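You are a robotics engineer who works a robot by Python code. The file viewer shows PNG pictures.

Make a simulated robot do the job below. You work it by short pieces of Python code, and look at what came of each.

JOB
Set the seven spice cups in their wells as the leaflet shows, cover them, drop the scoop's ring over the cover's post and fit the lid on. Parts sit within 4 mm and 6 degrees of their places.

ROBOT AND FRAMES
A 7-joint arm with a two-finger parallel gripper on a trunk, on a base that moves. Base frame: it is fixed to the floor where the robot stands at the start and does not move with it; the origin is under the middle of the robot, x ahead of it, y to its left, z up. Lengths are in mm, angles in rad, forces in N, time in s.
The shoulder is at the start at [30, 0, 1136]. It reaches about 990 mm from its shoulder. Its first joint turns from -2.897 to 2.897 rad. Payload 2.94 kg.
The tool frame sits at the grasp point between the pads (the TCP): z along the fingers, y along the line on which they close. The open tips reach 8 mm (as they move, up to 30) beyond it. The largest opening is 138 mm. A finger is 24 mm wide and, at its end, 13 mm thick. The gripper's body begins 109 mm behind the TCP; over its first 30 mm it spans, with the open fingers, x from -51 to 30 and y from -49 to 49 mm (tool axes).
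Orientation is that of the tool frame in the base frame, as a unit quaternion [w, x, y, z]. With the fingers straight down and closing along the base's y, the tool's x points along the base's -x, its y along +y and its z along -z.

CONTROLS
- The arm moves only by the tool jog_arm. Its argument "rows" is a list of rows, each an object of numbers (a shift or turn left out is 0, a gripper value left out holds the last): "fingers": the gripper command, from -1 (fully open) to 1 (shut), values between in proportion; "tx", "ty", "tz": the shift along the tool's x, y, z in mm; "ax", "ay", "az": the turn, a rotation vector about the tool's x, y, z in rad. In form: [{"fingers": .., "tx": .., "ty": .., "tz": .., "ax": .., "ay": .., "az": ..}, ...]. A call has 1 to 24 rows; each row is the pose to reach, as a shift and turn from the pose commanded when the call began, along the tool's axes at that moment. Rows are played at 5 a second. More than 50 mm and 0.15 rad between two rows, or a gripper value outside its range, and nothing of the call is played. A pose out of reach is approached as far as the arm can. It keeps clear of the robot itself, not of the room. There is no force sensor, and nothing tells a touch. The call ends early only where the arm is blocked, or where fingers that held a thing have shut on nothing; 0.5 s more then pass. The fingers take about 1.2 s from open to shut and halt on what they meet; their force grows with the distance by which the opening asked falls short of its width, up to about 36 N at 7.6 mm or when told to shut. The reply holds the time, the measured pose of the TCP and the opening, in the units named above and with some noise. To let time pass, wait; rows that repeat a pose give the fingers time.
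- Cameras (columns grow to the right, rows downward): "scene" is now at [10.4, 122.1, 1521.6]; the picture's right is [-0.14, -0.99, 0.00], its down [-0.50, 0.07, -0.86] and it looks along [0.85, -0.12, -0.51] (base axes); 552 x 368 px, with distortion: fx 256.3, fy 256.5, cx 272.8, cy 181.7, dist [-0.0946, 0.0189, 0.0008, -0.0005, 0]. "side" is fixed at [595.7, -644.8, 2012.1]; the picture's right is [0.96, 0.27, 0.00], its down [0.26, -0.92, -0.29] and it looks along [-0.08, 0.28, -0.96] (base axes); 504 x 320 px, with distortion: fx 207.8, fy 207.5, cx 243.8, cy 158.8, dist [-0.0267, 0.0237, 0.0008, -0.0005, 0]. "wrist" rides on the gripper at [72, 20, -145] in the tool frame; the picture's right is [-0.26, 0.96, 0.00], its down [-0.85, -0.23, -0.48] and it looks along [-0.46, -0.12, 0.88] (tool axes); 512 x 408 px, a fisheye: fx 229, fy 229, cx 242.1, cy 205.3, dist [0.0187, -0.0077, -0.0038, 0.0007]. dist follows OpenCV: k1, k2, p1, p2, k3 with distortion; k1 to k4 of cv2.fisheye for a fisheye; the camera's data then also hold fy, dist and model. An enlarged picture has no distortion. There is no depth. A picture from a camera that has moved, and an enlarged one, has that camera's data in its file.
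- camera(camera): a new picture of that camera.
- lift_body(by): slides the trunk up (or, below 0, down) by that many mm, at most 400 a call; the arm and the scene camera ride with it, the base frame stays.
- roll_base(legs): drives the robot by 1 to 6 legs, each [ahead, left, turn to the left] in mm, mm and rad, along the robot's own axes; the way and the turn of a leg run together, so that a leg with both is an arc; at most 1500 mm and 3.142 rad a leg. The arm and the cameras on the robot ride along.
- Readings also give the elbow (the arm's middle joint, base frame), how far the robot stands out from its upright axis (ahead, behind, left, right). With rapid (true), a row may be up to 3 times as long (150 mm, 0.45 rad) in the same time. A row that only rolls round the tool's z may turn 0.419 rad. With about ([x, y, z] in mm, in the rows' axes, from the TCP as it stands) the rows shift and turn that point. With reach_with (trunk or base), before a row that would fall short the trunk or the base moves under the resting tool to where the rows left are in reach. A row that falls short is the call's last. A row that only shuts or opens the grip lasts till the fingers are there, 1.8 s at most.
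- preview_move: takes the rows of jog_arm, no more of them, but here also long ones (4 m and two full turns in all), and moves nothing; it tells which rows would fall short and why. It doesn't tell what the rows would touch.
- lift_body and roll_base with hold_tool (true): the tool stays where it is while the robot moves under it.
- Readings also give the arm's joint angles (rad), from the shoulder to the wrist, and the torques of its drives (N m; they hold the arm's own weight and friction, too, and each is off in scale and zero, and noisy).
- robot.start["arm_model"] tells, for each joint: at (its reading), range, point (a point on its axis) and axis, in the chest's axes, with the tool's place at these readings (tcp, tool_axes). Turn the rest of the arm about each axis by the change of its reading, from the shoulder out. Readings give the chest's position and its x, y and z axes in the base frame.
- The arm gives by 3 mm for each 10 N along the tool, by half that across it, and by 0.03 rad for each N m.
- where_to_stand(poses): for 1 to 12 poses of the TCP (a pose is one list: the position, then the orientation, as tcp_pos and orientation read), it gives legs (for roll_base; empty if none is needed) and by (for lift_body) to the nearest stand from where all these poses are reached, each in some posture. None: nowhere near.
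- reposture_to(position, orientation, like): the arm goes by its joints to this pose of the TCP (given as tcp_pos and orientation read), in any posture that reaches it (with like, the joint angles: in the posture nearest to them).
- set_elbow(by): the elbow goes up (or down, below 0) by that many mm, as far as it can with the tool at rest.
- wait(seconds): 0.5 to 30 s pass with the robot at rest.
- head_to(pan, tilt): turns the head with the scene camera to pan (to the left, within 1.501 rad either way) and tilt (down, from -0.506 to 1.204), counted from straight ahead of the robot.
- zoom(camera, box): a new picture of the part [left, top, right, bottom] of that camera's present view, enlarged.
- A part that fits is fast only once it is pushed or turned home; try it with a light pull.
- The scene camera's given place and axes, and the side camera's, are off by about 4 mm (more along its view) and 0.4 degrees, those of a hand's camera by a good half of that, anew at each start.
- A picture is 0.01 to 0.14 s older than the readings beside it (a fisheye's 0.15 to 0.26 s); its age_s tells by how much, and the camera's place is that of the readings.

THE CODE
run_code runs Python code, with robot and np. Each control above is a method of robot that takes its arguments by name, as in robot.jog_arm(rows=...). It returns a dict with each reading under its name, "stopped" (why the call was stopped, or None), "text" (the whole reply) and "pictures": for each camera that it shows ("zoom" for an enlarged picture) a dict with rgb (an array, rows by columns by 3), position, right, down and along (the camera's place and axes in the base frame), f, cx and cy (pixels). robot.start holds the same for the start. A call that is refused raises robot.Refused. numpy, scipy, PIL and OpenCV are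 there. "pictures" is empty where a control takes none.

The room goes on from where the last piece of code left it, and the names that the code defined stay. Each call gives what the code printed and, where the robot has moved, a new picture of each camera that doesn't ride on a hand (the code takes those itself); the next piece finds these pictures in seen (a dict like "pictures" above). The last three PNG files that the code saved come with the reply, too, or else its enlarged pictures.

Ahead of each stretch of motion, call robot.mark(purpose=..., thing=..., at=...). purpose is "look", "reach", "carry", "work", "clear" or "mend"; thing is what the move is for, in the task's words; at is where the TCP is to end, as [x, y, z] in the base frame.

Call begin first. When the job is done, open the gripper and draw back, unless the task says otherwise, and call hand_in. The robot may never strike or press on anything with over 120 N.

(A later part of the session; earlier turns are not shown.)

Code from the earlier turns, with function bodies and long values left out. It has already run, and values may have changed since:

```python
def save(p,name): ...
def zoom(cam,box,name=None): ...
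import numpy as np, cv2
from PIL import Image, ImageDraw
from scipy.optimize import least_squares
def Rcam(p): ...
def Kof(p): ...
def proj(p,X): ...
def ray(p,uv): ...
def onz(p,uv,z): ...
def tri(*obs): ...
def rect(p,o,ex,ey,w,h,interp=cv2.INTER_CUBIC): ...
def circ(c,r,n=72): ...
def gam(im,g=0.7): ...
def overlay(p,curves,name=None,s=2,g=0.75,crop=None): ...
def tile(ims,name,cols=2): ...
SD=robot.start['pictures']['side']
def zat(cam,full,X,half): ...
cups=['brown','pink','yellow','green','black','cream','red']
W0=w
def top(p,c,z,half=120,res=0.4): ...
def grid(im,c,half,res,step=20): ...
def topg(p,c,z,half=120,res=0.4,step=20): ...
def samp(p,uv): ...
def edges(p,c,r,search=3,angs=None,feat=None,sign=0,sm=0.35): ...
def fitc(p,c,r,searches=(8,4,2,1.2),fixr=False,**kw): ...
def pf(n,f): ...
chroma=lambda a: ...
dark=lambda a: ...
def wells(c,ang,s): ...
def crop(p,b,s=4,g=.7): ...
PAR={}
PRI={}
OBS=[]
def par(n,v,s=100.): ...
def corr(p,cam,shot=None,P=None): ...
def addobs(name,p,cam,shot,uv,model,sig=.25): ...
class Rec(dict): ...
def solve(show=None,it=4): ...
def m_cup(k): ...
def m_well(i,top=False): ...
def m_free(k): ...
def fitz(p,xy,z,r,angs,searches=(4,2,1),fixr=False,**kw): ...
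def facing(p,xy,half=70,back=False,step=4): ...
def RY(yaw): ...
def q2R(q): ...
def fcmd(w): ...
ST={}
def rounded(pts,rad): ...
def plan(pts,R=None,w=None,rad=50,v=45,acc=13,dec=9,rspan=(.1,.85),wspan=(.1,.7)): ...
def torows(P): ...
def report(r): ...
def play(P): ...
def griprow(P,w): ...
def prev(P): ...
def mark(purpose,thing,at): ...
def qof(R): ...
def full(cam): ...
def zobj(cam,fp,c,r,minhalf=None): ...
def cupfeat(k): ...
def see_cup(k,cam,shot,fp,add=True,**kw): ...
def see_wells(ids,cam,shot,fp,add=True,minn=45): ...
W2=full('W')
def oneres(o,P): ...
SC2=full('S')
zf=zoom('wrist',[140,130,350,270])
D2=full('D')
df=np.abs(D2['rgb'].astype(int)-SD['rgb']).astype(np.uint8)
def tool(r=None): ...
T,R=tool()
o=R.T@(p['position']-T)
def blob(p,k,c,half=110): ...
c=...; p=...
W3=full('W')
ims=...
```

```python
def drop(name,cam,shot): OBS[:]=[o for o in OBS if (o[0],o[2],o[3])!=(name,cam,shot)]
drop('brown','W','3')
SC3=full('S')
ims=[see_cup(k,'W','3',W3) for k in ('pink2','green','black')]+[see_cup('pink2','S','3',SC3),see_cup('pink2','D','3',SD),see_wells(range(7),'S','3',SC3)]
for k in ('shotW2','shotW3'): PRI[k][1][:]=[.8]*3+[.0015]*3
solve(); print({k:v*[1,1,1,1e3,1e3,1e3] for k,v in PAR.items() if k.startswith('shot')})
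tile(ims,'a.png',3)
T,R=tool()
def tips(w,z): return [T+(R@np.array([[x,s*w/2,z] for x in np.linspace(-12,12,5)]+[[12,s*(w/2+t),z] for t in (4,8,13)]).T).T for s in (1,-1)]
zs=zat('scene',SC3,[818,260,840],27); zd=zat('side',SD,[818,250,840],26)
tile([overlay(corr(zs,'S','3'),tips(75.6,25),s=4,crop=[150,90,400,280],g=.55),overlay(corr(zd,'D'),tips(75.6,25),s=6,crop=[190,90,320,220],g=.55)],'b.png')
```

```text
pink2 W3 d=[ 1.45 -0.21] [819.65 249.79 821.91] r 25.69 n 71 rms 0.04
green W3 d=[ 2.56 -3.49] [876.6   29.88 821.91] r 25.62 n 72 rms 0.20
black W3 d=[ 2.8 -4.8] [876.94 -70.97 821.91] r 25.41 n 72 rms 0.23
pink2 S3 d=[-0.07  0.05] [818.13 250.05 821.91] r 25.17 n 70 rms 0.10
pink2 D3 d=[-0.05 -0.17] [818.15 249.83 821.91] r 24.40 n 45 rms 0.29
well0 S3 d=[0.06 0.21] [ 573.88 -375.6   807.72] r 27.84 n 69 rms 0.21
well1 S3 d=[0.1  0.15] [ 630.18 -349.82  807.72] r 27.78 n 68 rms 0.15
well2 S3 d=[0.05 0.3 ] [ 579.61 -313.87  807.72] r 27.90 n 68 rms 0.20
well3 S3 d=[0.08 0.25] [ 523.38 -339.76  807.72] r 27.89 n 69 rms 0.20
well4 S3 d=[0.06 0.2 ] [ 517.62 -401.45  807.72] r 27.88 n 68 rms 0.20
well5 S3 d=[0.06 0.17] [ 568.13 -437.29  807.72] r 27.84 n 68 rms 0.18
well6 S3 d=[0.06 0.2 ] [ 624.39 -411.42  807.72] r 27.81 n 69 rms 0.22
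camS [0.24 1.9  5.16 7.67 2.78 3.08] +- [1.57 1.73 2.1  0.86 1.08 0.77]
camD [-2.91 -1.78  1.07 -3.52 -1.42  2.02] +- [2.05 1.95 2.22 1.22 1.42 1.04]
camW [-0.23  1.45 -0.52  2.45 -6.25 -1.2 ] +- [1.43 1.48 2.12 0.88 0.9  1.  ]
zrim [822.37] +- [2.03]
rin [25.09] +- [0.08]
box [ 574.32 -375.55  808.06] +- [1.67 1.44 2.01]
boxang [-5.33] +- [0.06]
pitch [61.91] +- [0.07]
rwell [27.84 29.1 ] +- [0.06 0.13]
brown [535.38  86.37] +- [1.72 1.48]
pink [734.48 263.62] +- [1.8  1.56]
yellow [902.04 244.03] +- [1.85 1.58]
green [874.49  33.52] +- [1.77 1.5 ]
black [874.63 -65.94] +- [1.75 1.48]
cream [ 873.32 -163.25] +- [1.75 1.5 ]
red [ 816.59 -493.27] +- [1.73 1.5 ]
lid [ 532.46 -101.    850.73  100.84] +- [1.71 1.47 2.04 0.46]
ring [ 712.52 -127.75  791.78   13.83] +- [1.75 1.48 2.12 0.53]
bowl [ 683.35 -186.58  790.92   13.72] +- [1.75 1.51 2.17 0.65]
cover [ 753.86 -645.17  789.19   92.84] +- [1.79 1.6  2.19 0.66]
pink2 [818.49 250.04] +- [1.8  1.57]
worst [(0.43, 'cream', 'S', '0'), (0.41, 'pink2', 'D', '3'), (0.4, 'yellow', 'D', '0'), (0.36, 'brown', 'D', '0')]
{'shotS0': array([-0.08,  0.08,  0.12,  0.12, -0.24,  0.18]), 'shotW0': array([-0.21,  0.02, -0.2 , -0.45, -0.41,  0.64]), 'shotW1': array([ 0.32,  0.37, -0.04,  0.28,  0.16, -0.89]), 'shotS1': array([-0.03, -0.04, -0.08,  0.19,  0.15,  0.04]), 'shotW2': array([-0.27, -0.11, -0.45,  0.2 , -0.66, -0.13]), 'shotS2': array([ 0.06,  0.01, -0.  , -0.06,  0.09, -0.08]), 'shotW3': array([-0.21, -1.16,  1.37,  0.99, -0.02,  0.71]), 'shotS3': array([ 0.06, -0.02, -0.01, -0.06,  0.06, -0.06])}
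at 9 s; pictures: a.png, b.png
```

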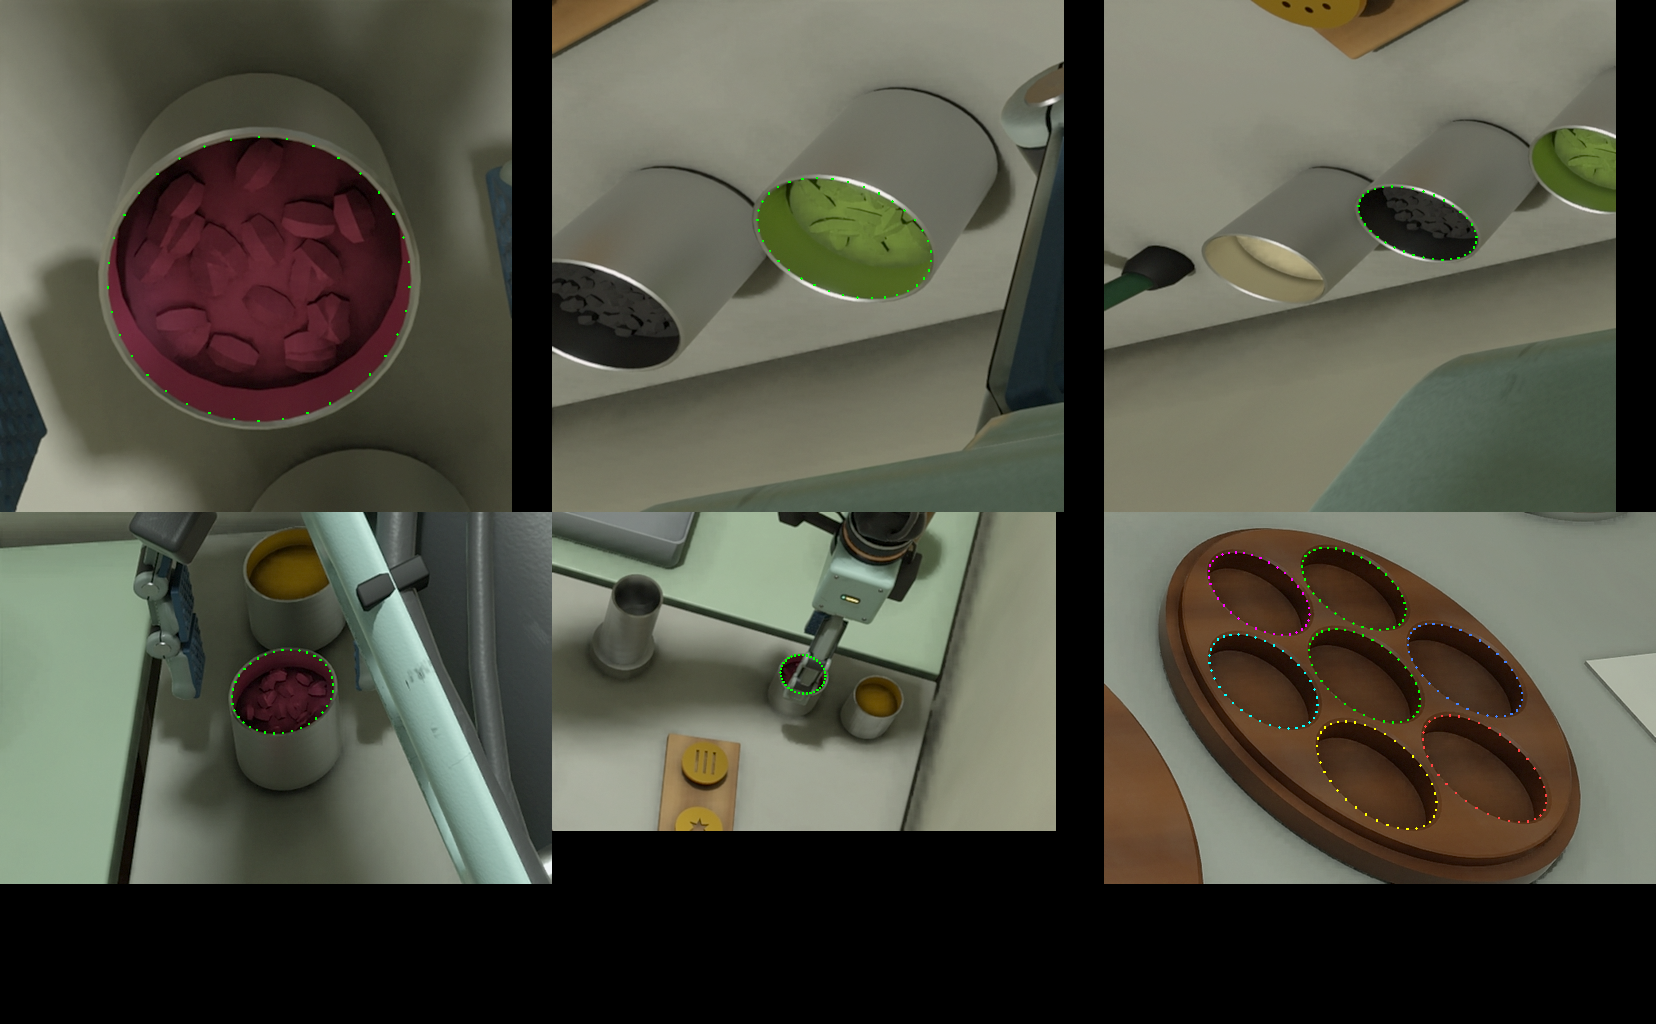

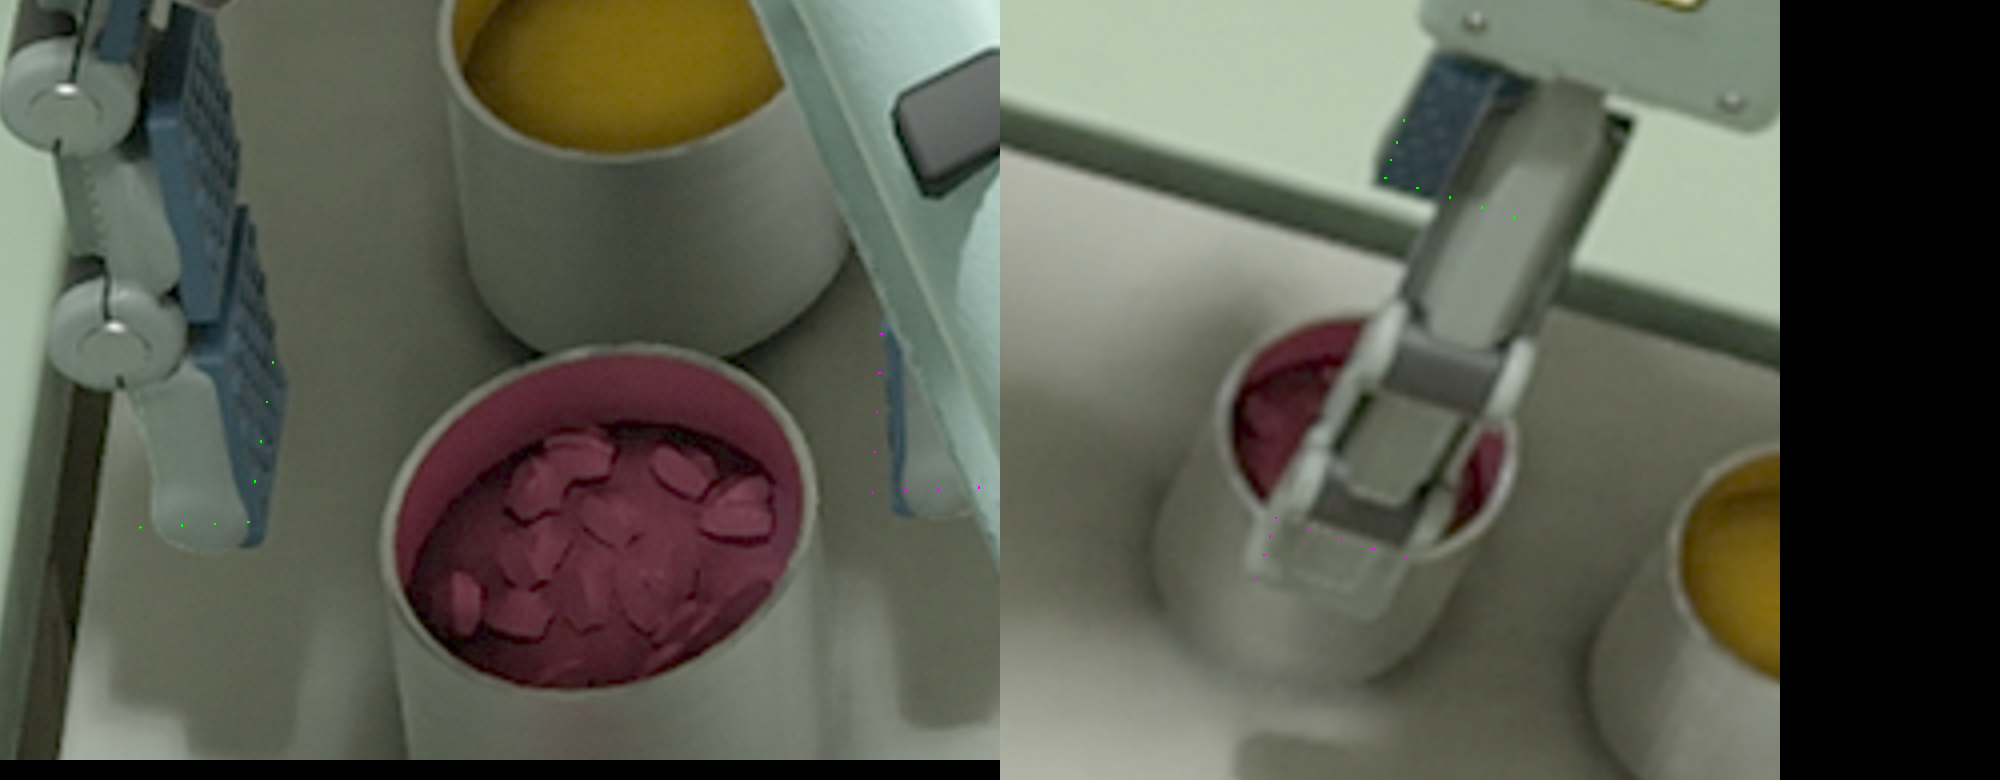

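```python
drop('pink2','D','3')
T,R=tool(); print('cam in tool',R.T@(W3['position']-T),'vs cmd',ST['R'].T@(W3['position']-ST['p']))
g=[819.5,250,835]
mark('reach','pink spice cup',g); r=play(griprow(plan([g]),47))
W4=full('W')
ims=[see_cup('pink2','W','4',W4,add=False),see_cup('yellow','W','4',W4,add=False)]
T,R=tool(); print('cam in tool',R.T@(W4['position']-T),'vs cmd',ST['R'].T@(W4['position']-ST['p']))
zs=zat('scene',SC3,[818,260,820],27); zf=zoom('wrist',[170,120,330,260])
tile([crop(zs,[170,90,390,280],4,.55),crop(zf,[0,0,512,512],2,.55)],'b.png')
```

```text
cam in tool [  71.33   16.69 -146.96] vs cmd [  71.68   18.42 -146.3 ]
t 11.1 tcp [819.4, 251.8, 834.5] err [-0.1  1.8 -0.5] mrad [ 2.   -0.09 -0.76] w 53.7 q [-0.447, 0.951, -0.227, 1.384, 0.251, 0.834, 0.229] stopped None
pink2 W4 d=[0.08 0.68] [818.58 250.72 822.37] r 25.45 n 72 rms 0.05
yellow W4 d=[0.07 0.57] [902.12 244.61 822.37] r 25.47 n 72 rms 0.06
cam in tool [  72.5    17.38 -145.36] vs cmd [  72.73   18.93 -144.9 ]
at 11 s; pictures: scene, side
```

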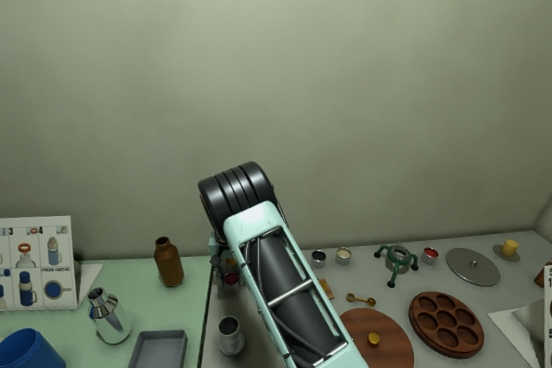

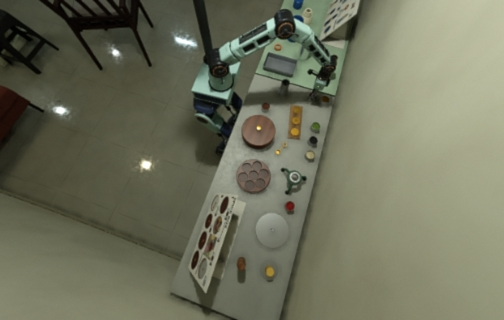

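View /workdir/runs/start0/b.png

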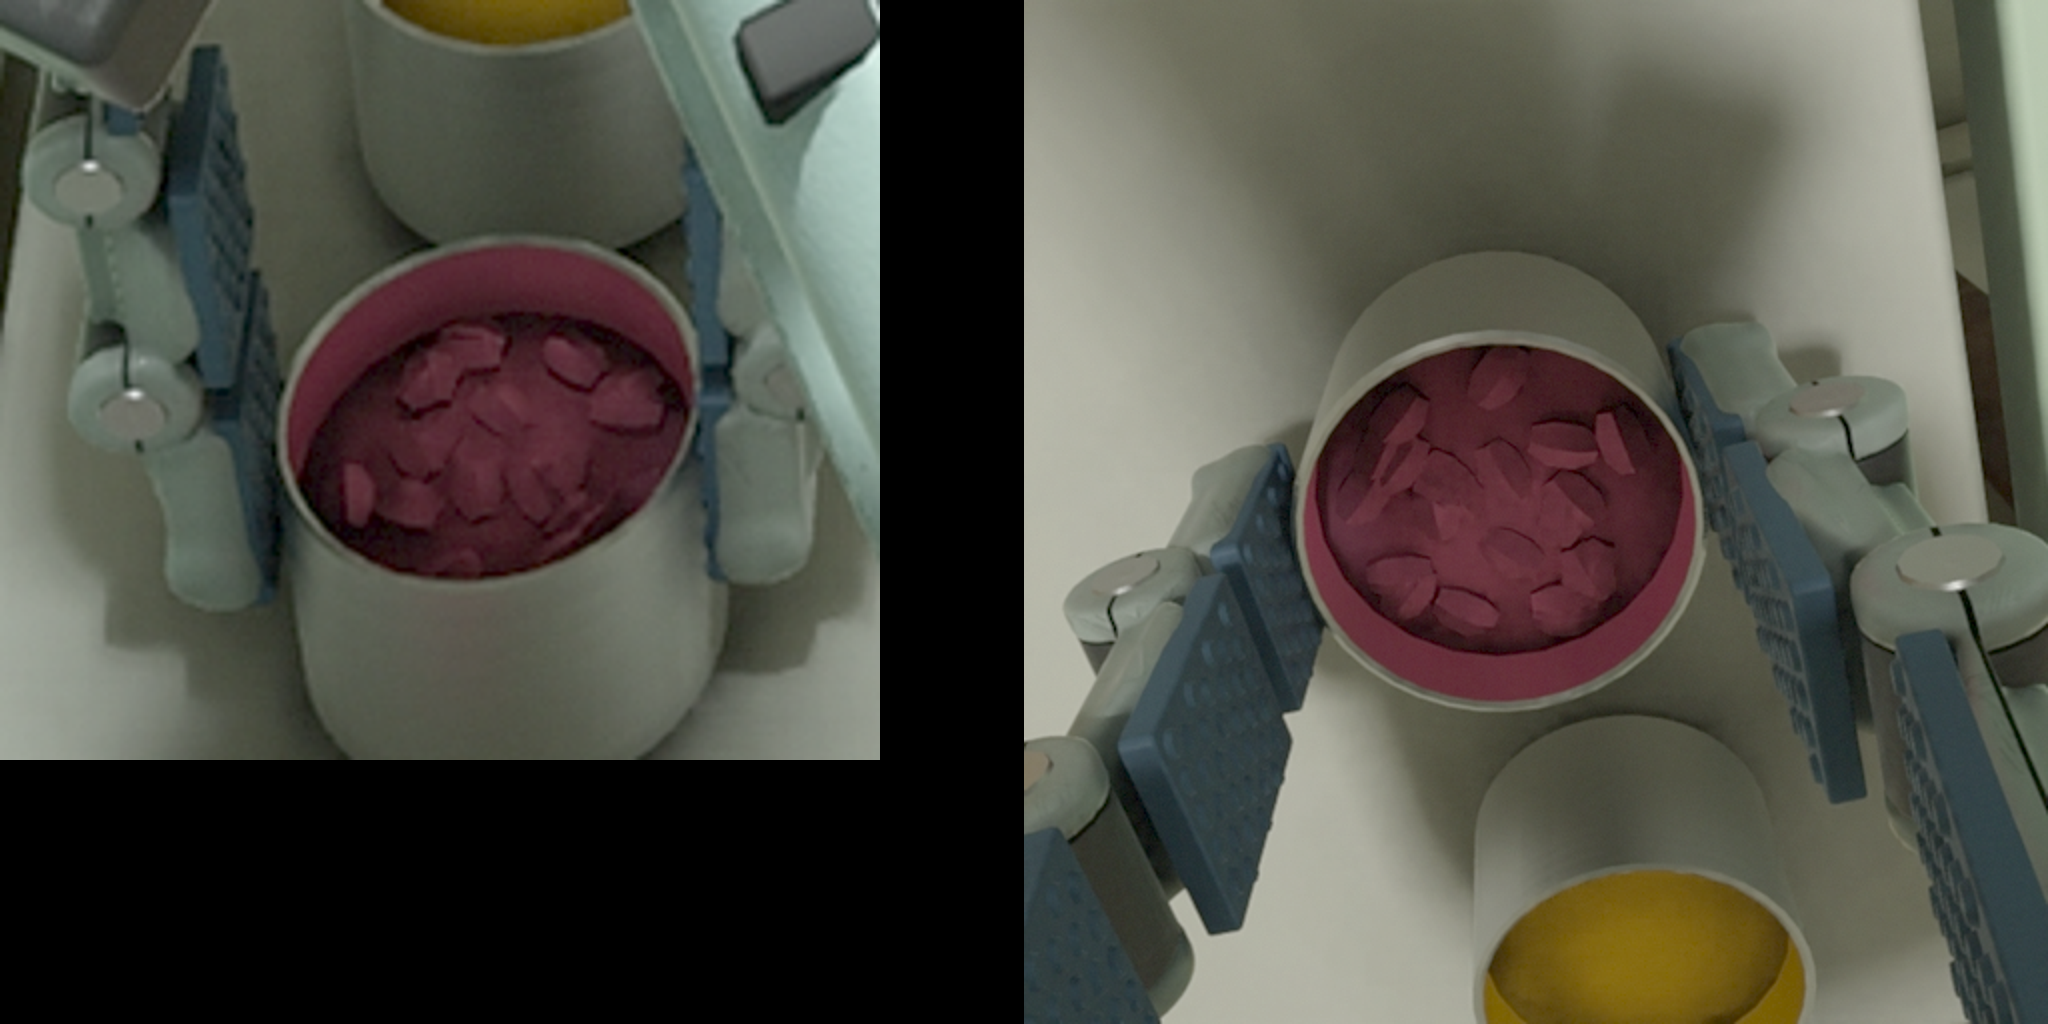

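```python
def wellc(i): return m_well(i)(PAR)[0]
x,y,_=wellc(4); p0=ST['p'].copy()
P=plan([[p0[0],p0[1],950],[x+.5,y,950],[x+.5,y,875]],RY(-5),rad=[80,60]); prev(P)
mark('carry','pink spice cup',[x,y,847]); r=play(P)
W5=full('W'); save(W5,'w.png')
def fit3d(p,c,r,feat,sign=-1,angs=None,tilt=False):
    c=np.array(c,float)
    for s in ((4,2,1),(1,.6)):
        f=fitc(p,c,r,searches=s,feat=feat,sign=sign,angs=angs); o=np.array(p['position']); c=o+(f['c']-o)*r/f['r']
    f['c3']=c
    d=ray(p,f['uv'])
    def res(x):
        n=np.array([x[3],x[4],1.]); n/=np.linalg.norm(n); X=o+d*(((x[:3]-o)@n)/(d@n))[:,None]; return np.linalg.norm(X-x[:3],axis=1)-r
    s=least_squares(res,np.r_[c,0,0],loss='cauchy',f_scale=.15); f['ct']=s.x[:3]; f['tilt']=np.degrees(s.x[3:]); return f
def held(k,shot,fp,dz=-12.6):
    c=ST['p']+[0,0,dz]; z=zobj('W',fp,c,36); p=corr(z,'W',shot); f=fit3d(p,c,25.4,cupfeat(k))
    print('held',k,f['c3'],'rel cmd',f['c3']-ST['p'],'tilt',f['tilt'],'n',f['n'],'rms %.2f'%f['rms']); return f,overlay(p,[circ(f['c3'],25.4,36)],s=1)
im=see_wells(range(7),'W','5',W5,add=False); f,im2=held('pink','5',W5)
tile([im.resize((800,800)),im2],'a.png')
```

```text
24 rows: every row is in reach
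t 16.3 tcp [517.5, -400.1, 874.0] err [-1.07  1.28 -1.  ] mrad [ 2.   -0.09 -0.76] w 53.7 q [0.82, 0.794, -0.347, 1.607, 0.344, 0.803, -1.229] stopped None
well0 W5 d=[ 2.13 -2.03] [ 576.45 -377.57  808.06] r 27.90 n 41 rms 0.24
well1 W5 d=[ 1.06 -0.2 ] [ 631.63 -349.9   808.06] r 29.71 n 46 rms 0.25
well2 W5 d=[ 1.79 -1.96] [ 581.86 -315.87  808.06] r 28.31 n 61 rms 0.26
well3 W5 d=[ 0.84 -1.1 ] [ 524.65 -340.84  808.06] r 28.19 n 57 rms 0.34
well4 W5 d=[-0.51 -0.63] [ 517.56 -402.01  808.06] r 26.42 n 45 rms 0.29
well5 W5 d=[ 1.67 -2.21] [ 570.24 -439.4   808.06] r 28.29 n 54 rms 0.26
well6 W5 d=[ 2.06 -2.03] [ 626.89 -413.38  808.06] r 28.03 n 70 rms 0.19
held pink [ 518.92 -401.08  861.86] rel cmd [  0.36   0.3  -13.14] tilt [0.18 0.11] n 72 rms 0.04
at 16 s; pictures: scene, side, w.png, a.png
```

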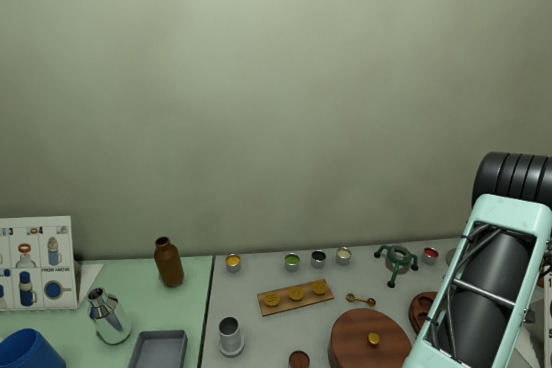

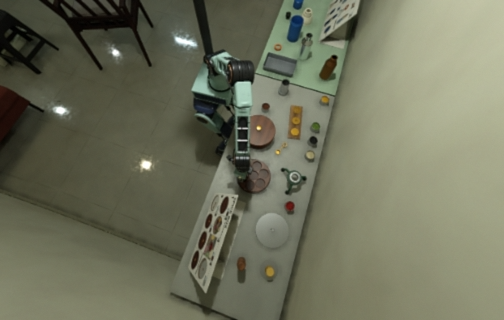

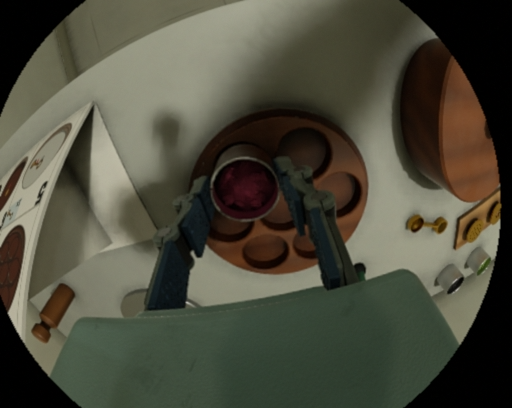

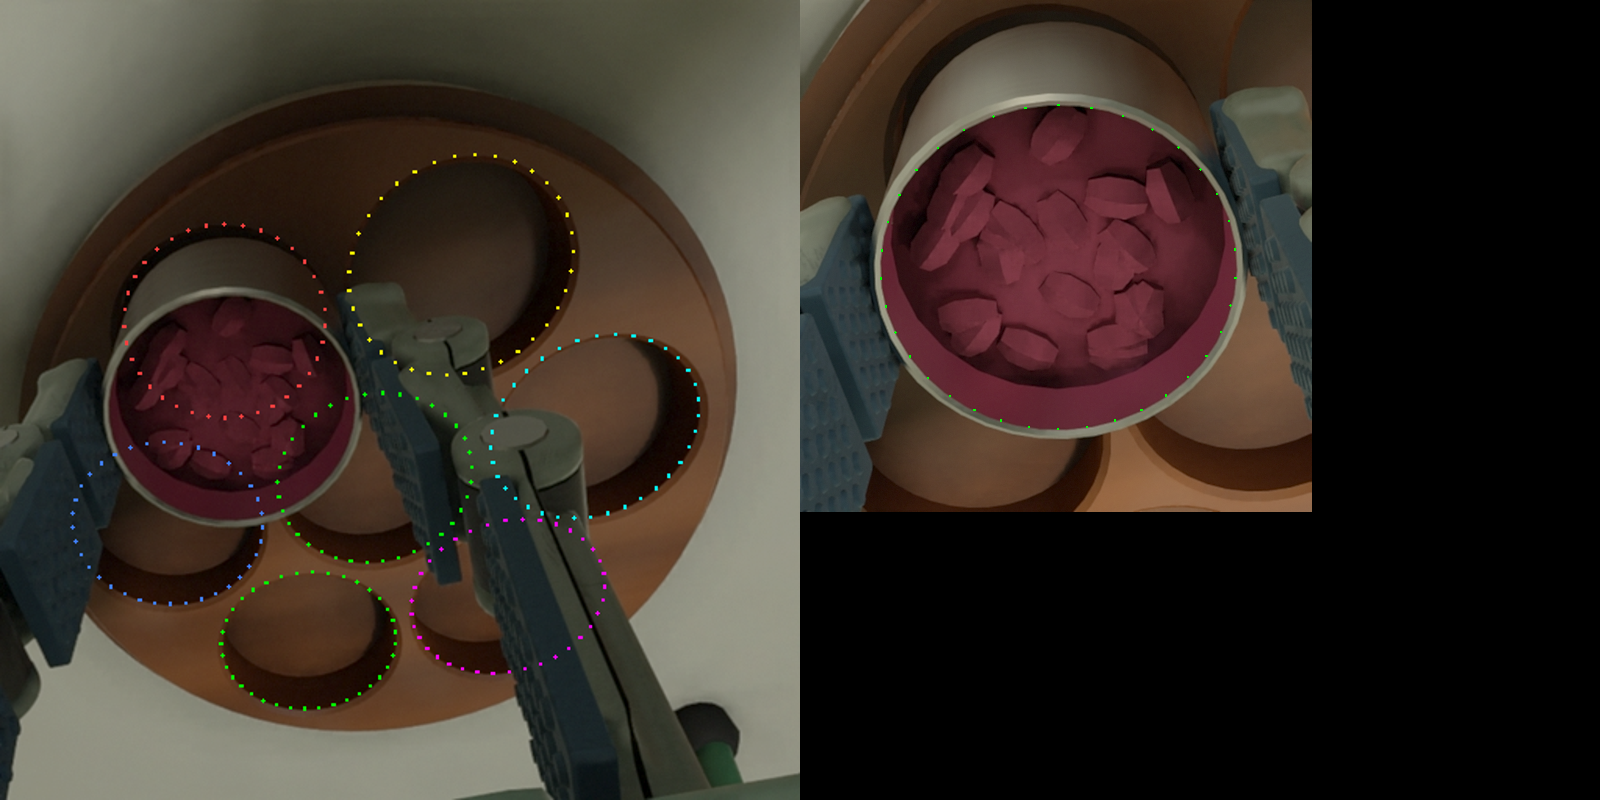

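```python
lib6=r'''
def wood(c): return (c[:,0]>1.12*c[:,1])&(c[:,1]>1.12*c[:,2])&(c[:,0]<140)
def fit_box(p,ids=range(7),extra=True,c0=None,fixz=False):
    b=PAR['box'].copy() if c0 is None else np.array(c0,float); o=np.array(p['position']); sc=PAR['pitch'][0]/61.98
    off=[wellc(i)-PAR['box'] for i in range(7)]; rw=PAR['rwell'][0]
    M=[(off[i],rw,np.arange(0,360,4),True) for i in ids]
    if extra: M+=[(np.array([0,0,.55]),97*sc,facing(p,b,50,step=2),False),(np.array([0,0,-8.37]),103.98*sc,facing(p,b,50,step=2),False)] if np.hypot(*(o-b)[:2])>125 else []
    for s in (3.5,2,1.2,.8):
        E=[]
        for d,r,a,isw in M:
            uv,P=edges(p,b+d,r,s,angs=a,sm=.25); n=(P-(b+d))/r
            if len(uv)==0: continue
            ok=wood(samp(p,proj(p,P+2*n))+1)&wood(samp(p,proj(p,P-2*n))+1)
            if ok.sum()>2: E.append((d,r,uv[ok],isw))
        def res(x):
            out=[]
            for d,r,uv,isw in E:
                c=x[:3]+d; X=onz(p,uv,c[2]); e=np.hypot(*(X-c)[:,:2].T)-r-(x[3] if isw else 0); out.append(e)
            return np.r_[np.concatenate(out),x[3]*.5,(x[2]-PAR['box'][2])*(20 if fixz else .02)]
        sol=least_squares(res,np.r_[b,0],loss='cauchy',f_scale=max(.2,s/5)); b=sol.x[:3]
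    ok=np.abs(sol.fun)<.5; print('box',b,'d',b-PAR['box'],'dr %.2f n %d/%d rms %.2f'%(sol.x[3],ok.sum(),len(ok),np.sqrt(np.mean(sol.fun[ok]**2))))
    return b,E
def boxview(cam,shot,fp,ids=range(7),add=True,**kw):
    z=zobj(cam,fp,PAR['box'],100); p=corr(z,cam,shot); b,E=fit_box(p,ids,**kw)
    if add:
        for d,r,uv,isw in E:
            if isw:
                i=int(np.argmin([np.linalg.norm(wellc(j)-PAR['box']-d) for j in range(7)])); X=onz(p,uv,b[2]); ok=np.abs(np.hypot(*(X-b-d)[:,:2].T)-r)<.5
                if ok.sum()>20: addobs('well%d'%i,z,cam,shot,uv[ok],m_well(i))
        if 'shot'+cam+shot in PRI: PRI['shot'+cam+shot][1][:]=[.8]*3+[.0012]*3
    return b,overlay(p,[onz(p,uv,b[2]) for d,r,uv,isw in E],s=1.7,g=.55)
'''
open('lib6.py','w').write(lib6); exec(lib6)
b,im=boxview('W','5',W5); im.save('a.png')
b2,_=boxview('W','5',W5,add=False,extra=False)
print('needed shift',b+wellc(4)-PAR['box']-f['c3'], b2+wellc(4)-PAR['box']-f['c3'])
print('cam vs cmd',ST['R'].T@(W5['position']-ST['p']))
solve(show=['camW','box','pitch','rin','rwell','zrim','boxang','shotW5'])
b,im=boxview('W','5',W5,add=False); f,im2=held('pink','5',W5); print('needed shift',b+wellc(4)-PAR['box']-f['c3'])
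zd=zat('side',SD,[530,-395,830],26); crop(zd,[130,40,390,280],3,.6).save('b.png')
```

```text
box [ 575.88 -377.5   808.67] d [ 1.56 -1.95  0.61] dr 0.11 n 281/301 rms 0.18
box [ 575.87 -377.5   808.66] d [ 1.55 -1.96  0.61] dr 0.12 n 282/299 rms 0.18
needed shift [  0.7   -2.25 -53.19] [  0.69  -2.26 -53.2 ]
cam vs cmd [  71.35   18.53 -144.5 ]
camW [-0.42  1.   -0.81  2.19 -6.43 -1.58] +- [1.42 1.47 2.11 0.85 0.88 0.96]
zrim [822.35] +- [2.03]
rin [25.13] +- [0.08]
box [ 574.26 -376.1   807.97] +- [1.65 1.43 2.01]
boxang [-5.31] +- [0.06]
pitch [61.96] +- [0.07]
rwell [27.87 29.13] +- [0.06 0.13]
shotW5 [ 0.89 -1.5  -0.05  0.72  0.39 -0.09] +- [0.47 0.45 0.49 1.09 1.09 0.99]
worst [(0.43, 'cream', 'S', '0'), (0.41, 'yellow', 'D', '0'), (0.37, 'brown', 'D', '0'), (0.35, 'cream', 'D', '0')]
box [ 574.42 -376.06  807.8 ] d [ 0.16  0.03 -0.17] dr 0.08 n 321/343 rms 0.16
held pink [ 517.3  -399.64  861.5 ] rel cmd [ -1.27   1.74 -13.5 ] tilt [0.2  0.08] n 72 rms 0.04
needed shift [  0.83  -2.31 -53.69]
at 16 s; pictures: a.png, b.png
```

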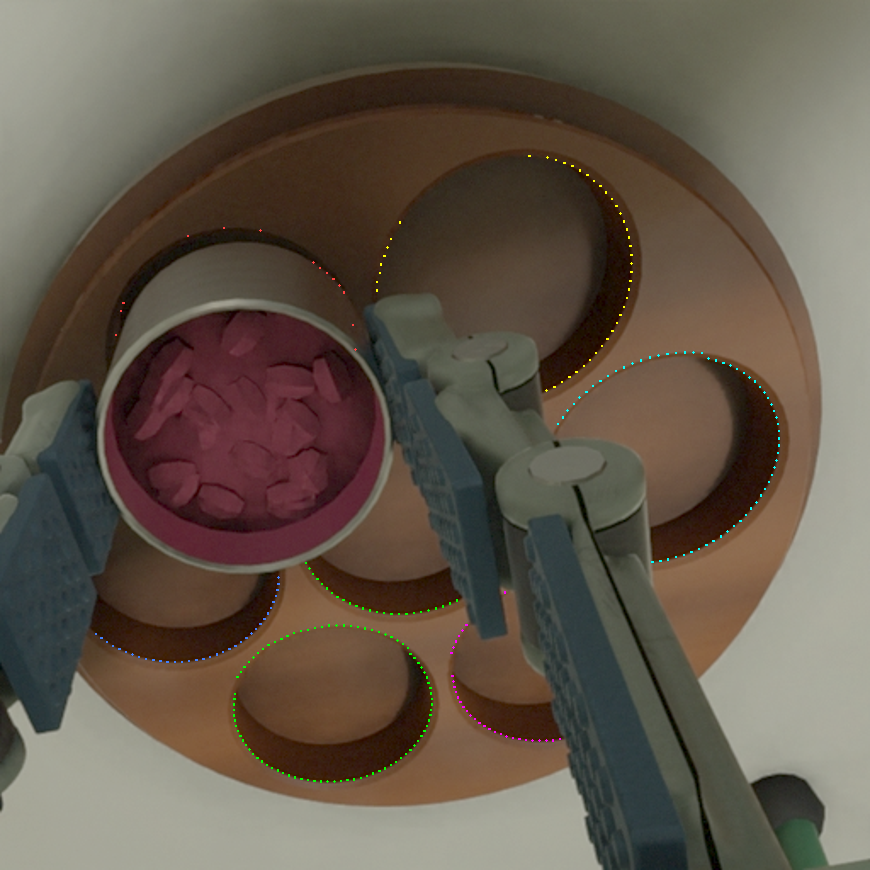

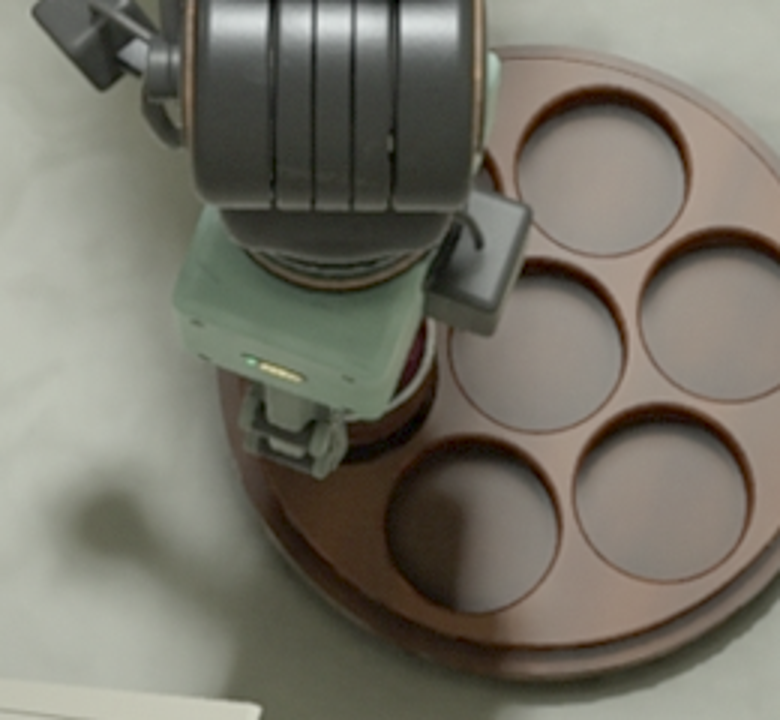

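```python
def insert(shift,zend,first=3):
    p=ST['p'].copy(); q=p+[shift[0],shift[1],0]; R=ST['R']; h=p[2]-zend
    fr=[first/h*.5,first/h*1.4,.36,.6,.82,.95,1]
    return [(np.r_[q[:2],p[2]-h*a],R,None) for a in fr]
P=insert([.8,-2.3],847.3); r=play(P)
W6=full('W'); b,im=boxview('W','6',W6); f,im2=held('pink','6',W6); print('well - cup',b+wellc(4)-PAR['box']-f['c3']); tile([im,im2],'a.png')
```

```text
t 18.0 tcp [519.9, -402.6, 846.1] err [ 0.53  1.08 -1.2 ] mrad [ 4.   -0.17 -0.76] w 53.7 q [0.838, 0.85, -0.328, 1.59, 0.358, 0.766, -1.237] stopped None
box [ 574.3  -376.25  809.38] d [ 0.04 -0.16  1.41] dr -0.00 n 309/325 rms 0.15
held pink [ 518.93 -402.65  835.41] rel cmd [ -0.43   1.04 -11.89] tilt [0.21 0.05] n 72 rms 0.03
well - cup [ -0.93   0.51 -26.03]
at 18 s; pictures: scene, side, a.png
```

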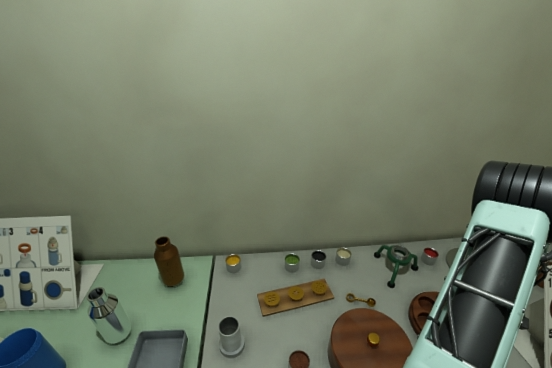

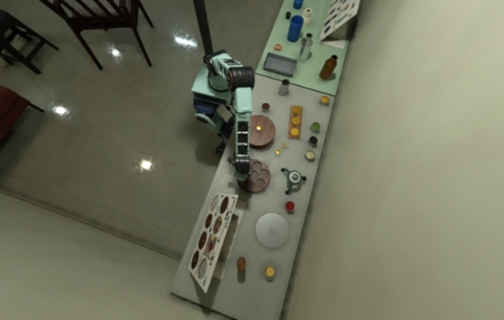

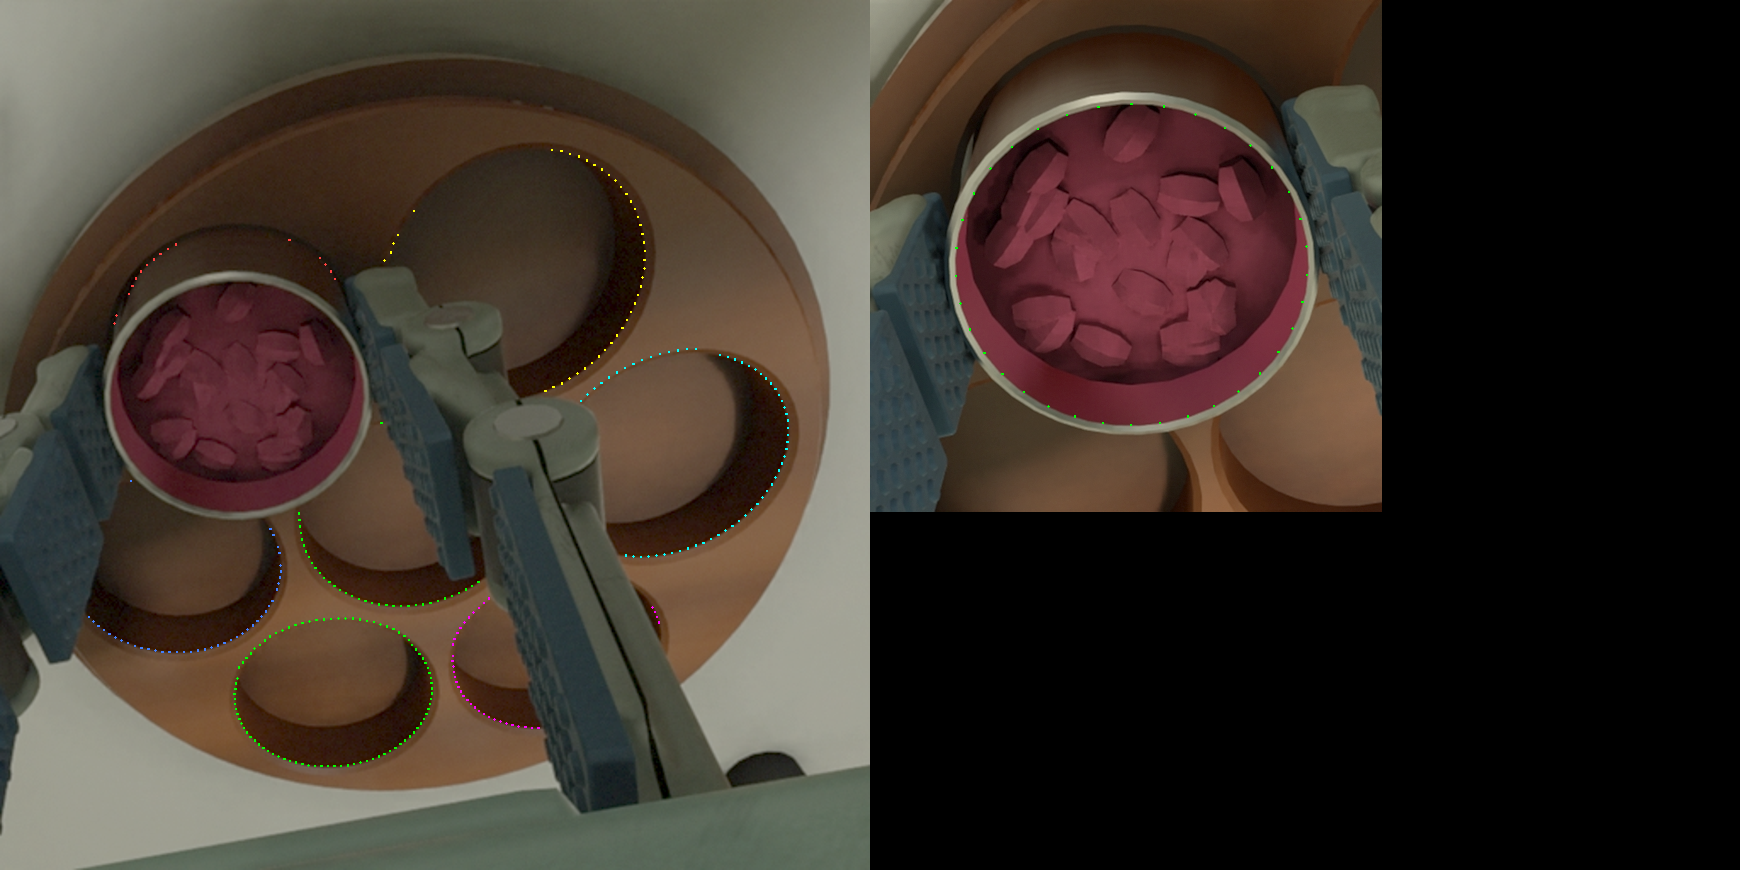

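```python
SHOT=[6]
def newshot(): SHOT[0]+=1; return str(SHOT[0]),full('W')
def release(name,w=72):
    mark('clear',name,ST['p']); return play(griprow([],w))
def reach_cup(k,yaw,zc=945,via=None):
    x,y=PAR[k]; p0=ST['p'].copy()
    P=plan([[p0[0],p0[1],zc]]+([via] if via else [])+[[x+.7,y-.8,zc],[x+.7,y-.8,864]],RY(yaw),rad=60,rspan=(.2,.85)); prev(P)
    mark('reach',k+' spice cup',[x,y,835]); return play(P)
def check_cup(k):
    s,Wp=newshot(); save(Wp,'w.png'); c=np.r_[PAR[k],PAR['zrim']]; z=zobj('W',Wp,c,40); p=corr(z,'W'); f=fit3d(p,c,25.4,cupfeat(k))
    print('cam vs cmd',ST['R'].T@(Wp['position']-ST['p']))
    print(k,f['c3'],'d',f['c3']-c,'rel cmd',f['c3']-ST['p'],'n',f['n'],'rms %.2f'%f['rms'])
    ims=[overlay(p,[circ(f['c3'],25.4,36)],s=1),see_cup(k,'D',s,SD,add=False)]; tile(ims,'a.png'); return s,Wp,f
release('pink spice cup'); reach_cup('brown',-35)
s,Wp,f=check_cup('brown')
```

```text
t 18.8 tcp [519.9, -402.3, 845.9] err [ 0.53  1.38 -1.4 ] mrad [ 4.   -0.17 -0.76] w 71.7 q [0.838, 0.85, -0.326, 1.592, 0.358, 0.763, -1.237] stopped None
18 rows: every row is in reach
t 22.8 tcp [534.3, 86.1, 862.6] err [-1.44  0.8  -1.4 ] mrad [ 1.8   5.72 -2.9 ] w 71.7 q [-0.213, 0.351, -0.182, 2.531, 0.237, 0.276, 0.422] stopped None
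cam vs cmd [  72.    18.2 -144.3]
brown [536.99  87.09 820.65] d [ 1.95  1.   -1.7 ] rel cmd [  1.25   1.8  -43.35] n 71 rms 0.03
brown D7 d=[0.52 0.78] [535.56  86.88 822.35] r 24.36 n 49 rms 0.30
at 23 s; pictures: scene, side, w.png, a.png
```

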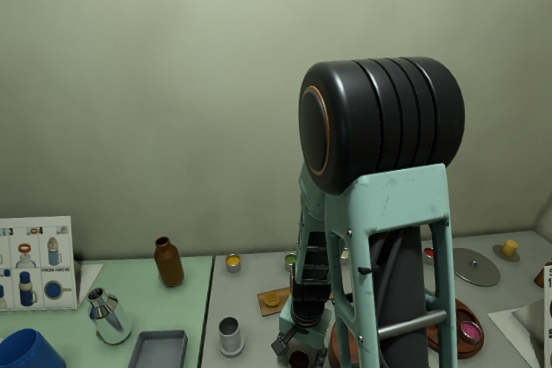

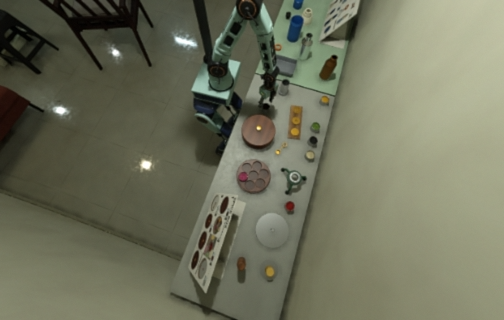

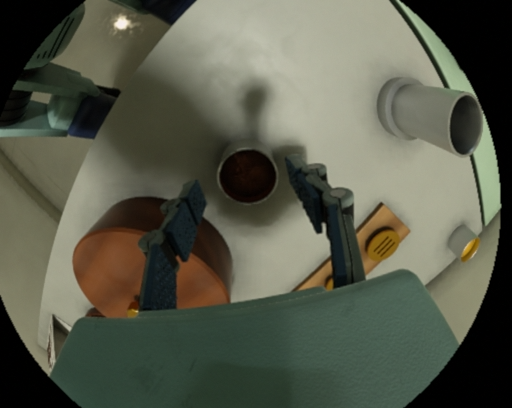

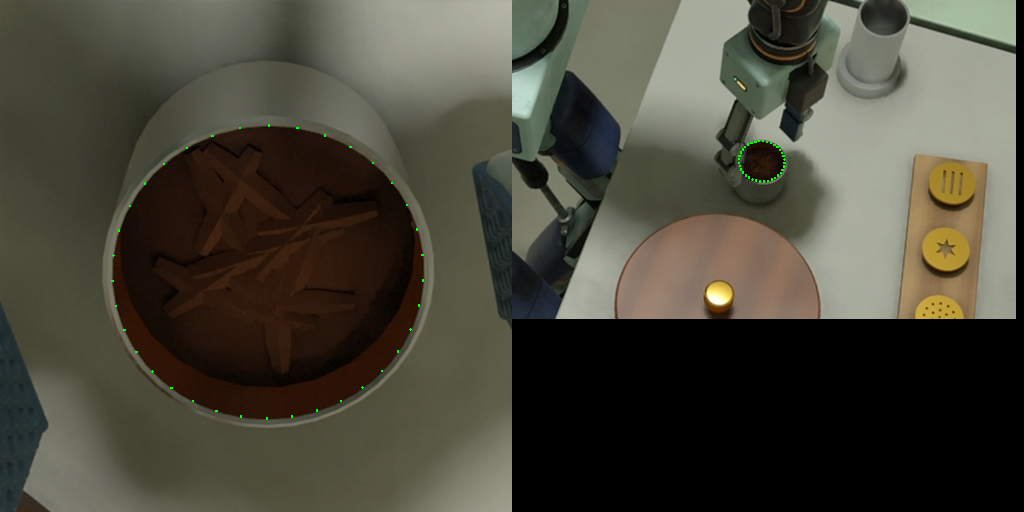

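```python
see_cup('brown','W',s,Wp); PRI['shotW'+s][1][:]=[.8]*3+[.0012]*3
MOUNT_P=np.array([71.7,18.4,-145.1]); MOUNT_R=Rcam(W0)@q2R(robot.start['orientation'])
def handpic(p):
    Rt=Rcam(p).T@MOUNT_R
    return dict(p,position=ST['p']+Rt@MOUNT_P)
def grip_cup(k,xy,z=835,w=47):
    g=[xy[0],xy[1],z]; mark('reach',k+' spice cup',g); r=play(griprow(plan([g]),w))
    assert 51<r['gripper_width']<56, 'grip'
def carry_cup(k,i,yaw,zc=950,zh=875,via=None,bias=(.6,-1.3)):
    x,y,_=wellc(i); p0=ST['p'].copy(); x+=bias[0]; y+=bias[1]
    P=plan([[p0[0],p0[1],zc]]+([via] if via else [])+[[x,y,zc],[x,y,zh]],RY(yaw),rad=[70]+([100] if via else [])+[45],rspan=(.15,.8)); prev(P)
    mark('carry',k+' spice cup',[x,y,zh-28]); return play(P)
def check_align(k,i,ids,dz=-12.6):
    s,Wp=newshot(); b,im=boxview('W',s,Wp,ids=ids); f,im2=held(k,s,Wp,dz); d=b+wellc(i)-PAR['box']-f['c3']; print('well - cup',d); tile([im,im2],'a.png'); return d
grip_cup('brown',ST['p'][:2]+[1.2,1.5])
carry_cup('brown',3,-65,zc=958)
d=check_align('brown',3,[0,1,2,5,6])
```

```text
brown W7 d=[1.48 1.5 ] [536.52  87.6  822.35] r 25.19 n 71 rms 0.05
t 25.1 tcp [535.5, 88.2, 835.3] err [-1.44  1.4   0.3 ] mrad [ 3.11  3.21 -2.9 ] w 53.8 q [-0.145, 0.452, -0.106, 2.522, 0.283, 0.178, 0.379] stopped None
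18 rows: every row is in reach
t 29.2 tcp [525.9, -341.3, 874.4] err [ 1.6   0.29 -0.6 ] mrad [-2.15 -3.37  1.16] w 53.8 q [0.604, 0.735, -0.517, 1.803, 0.513, 0.74, -0.264] stopped None
box [ 576.32 -373.27  808.73] d [2.06 2.83 0.76] dr 0.02 n 209/235 rms 0.16
held brown [ 525.35 -340.68  861.85] rel cmd [  1.06   0.9  -13.15] tilt [0.13 0.02] n 72 rms 0.05
well - cup [  0.41   3.22 -53.12]
at 29 s; pictures: scene, side, a.png
```

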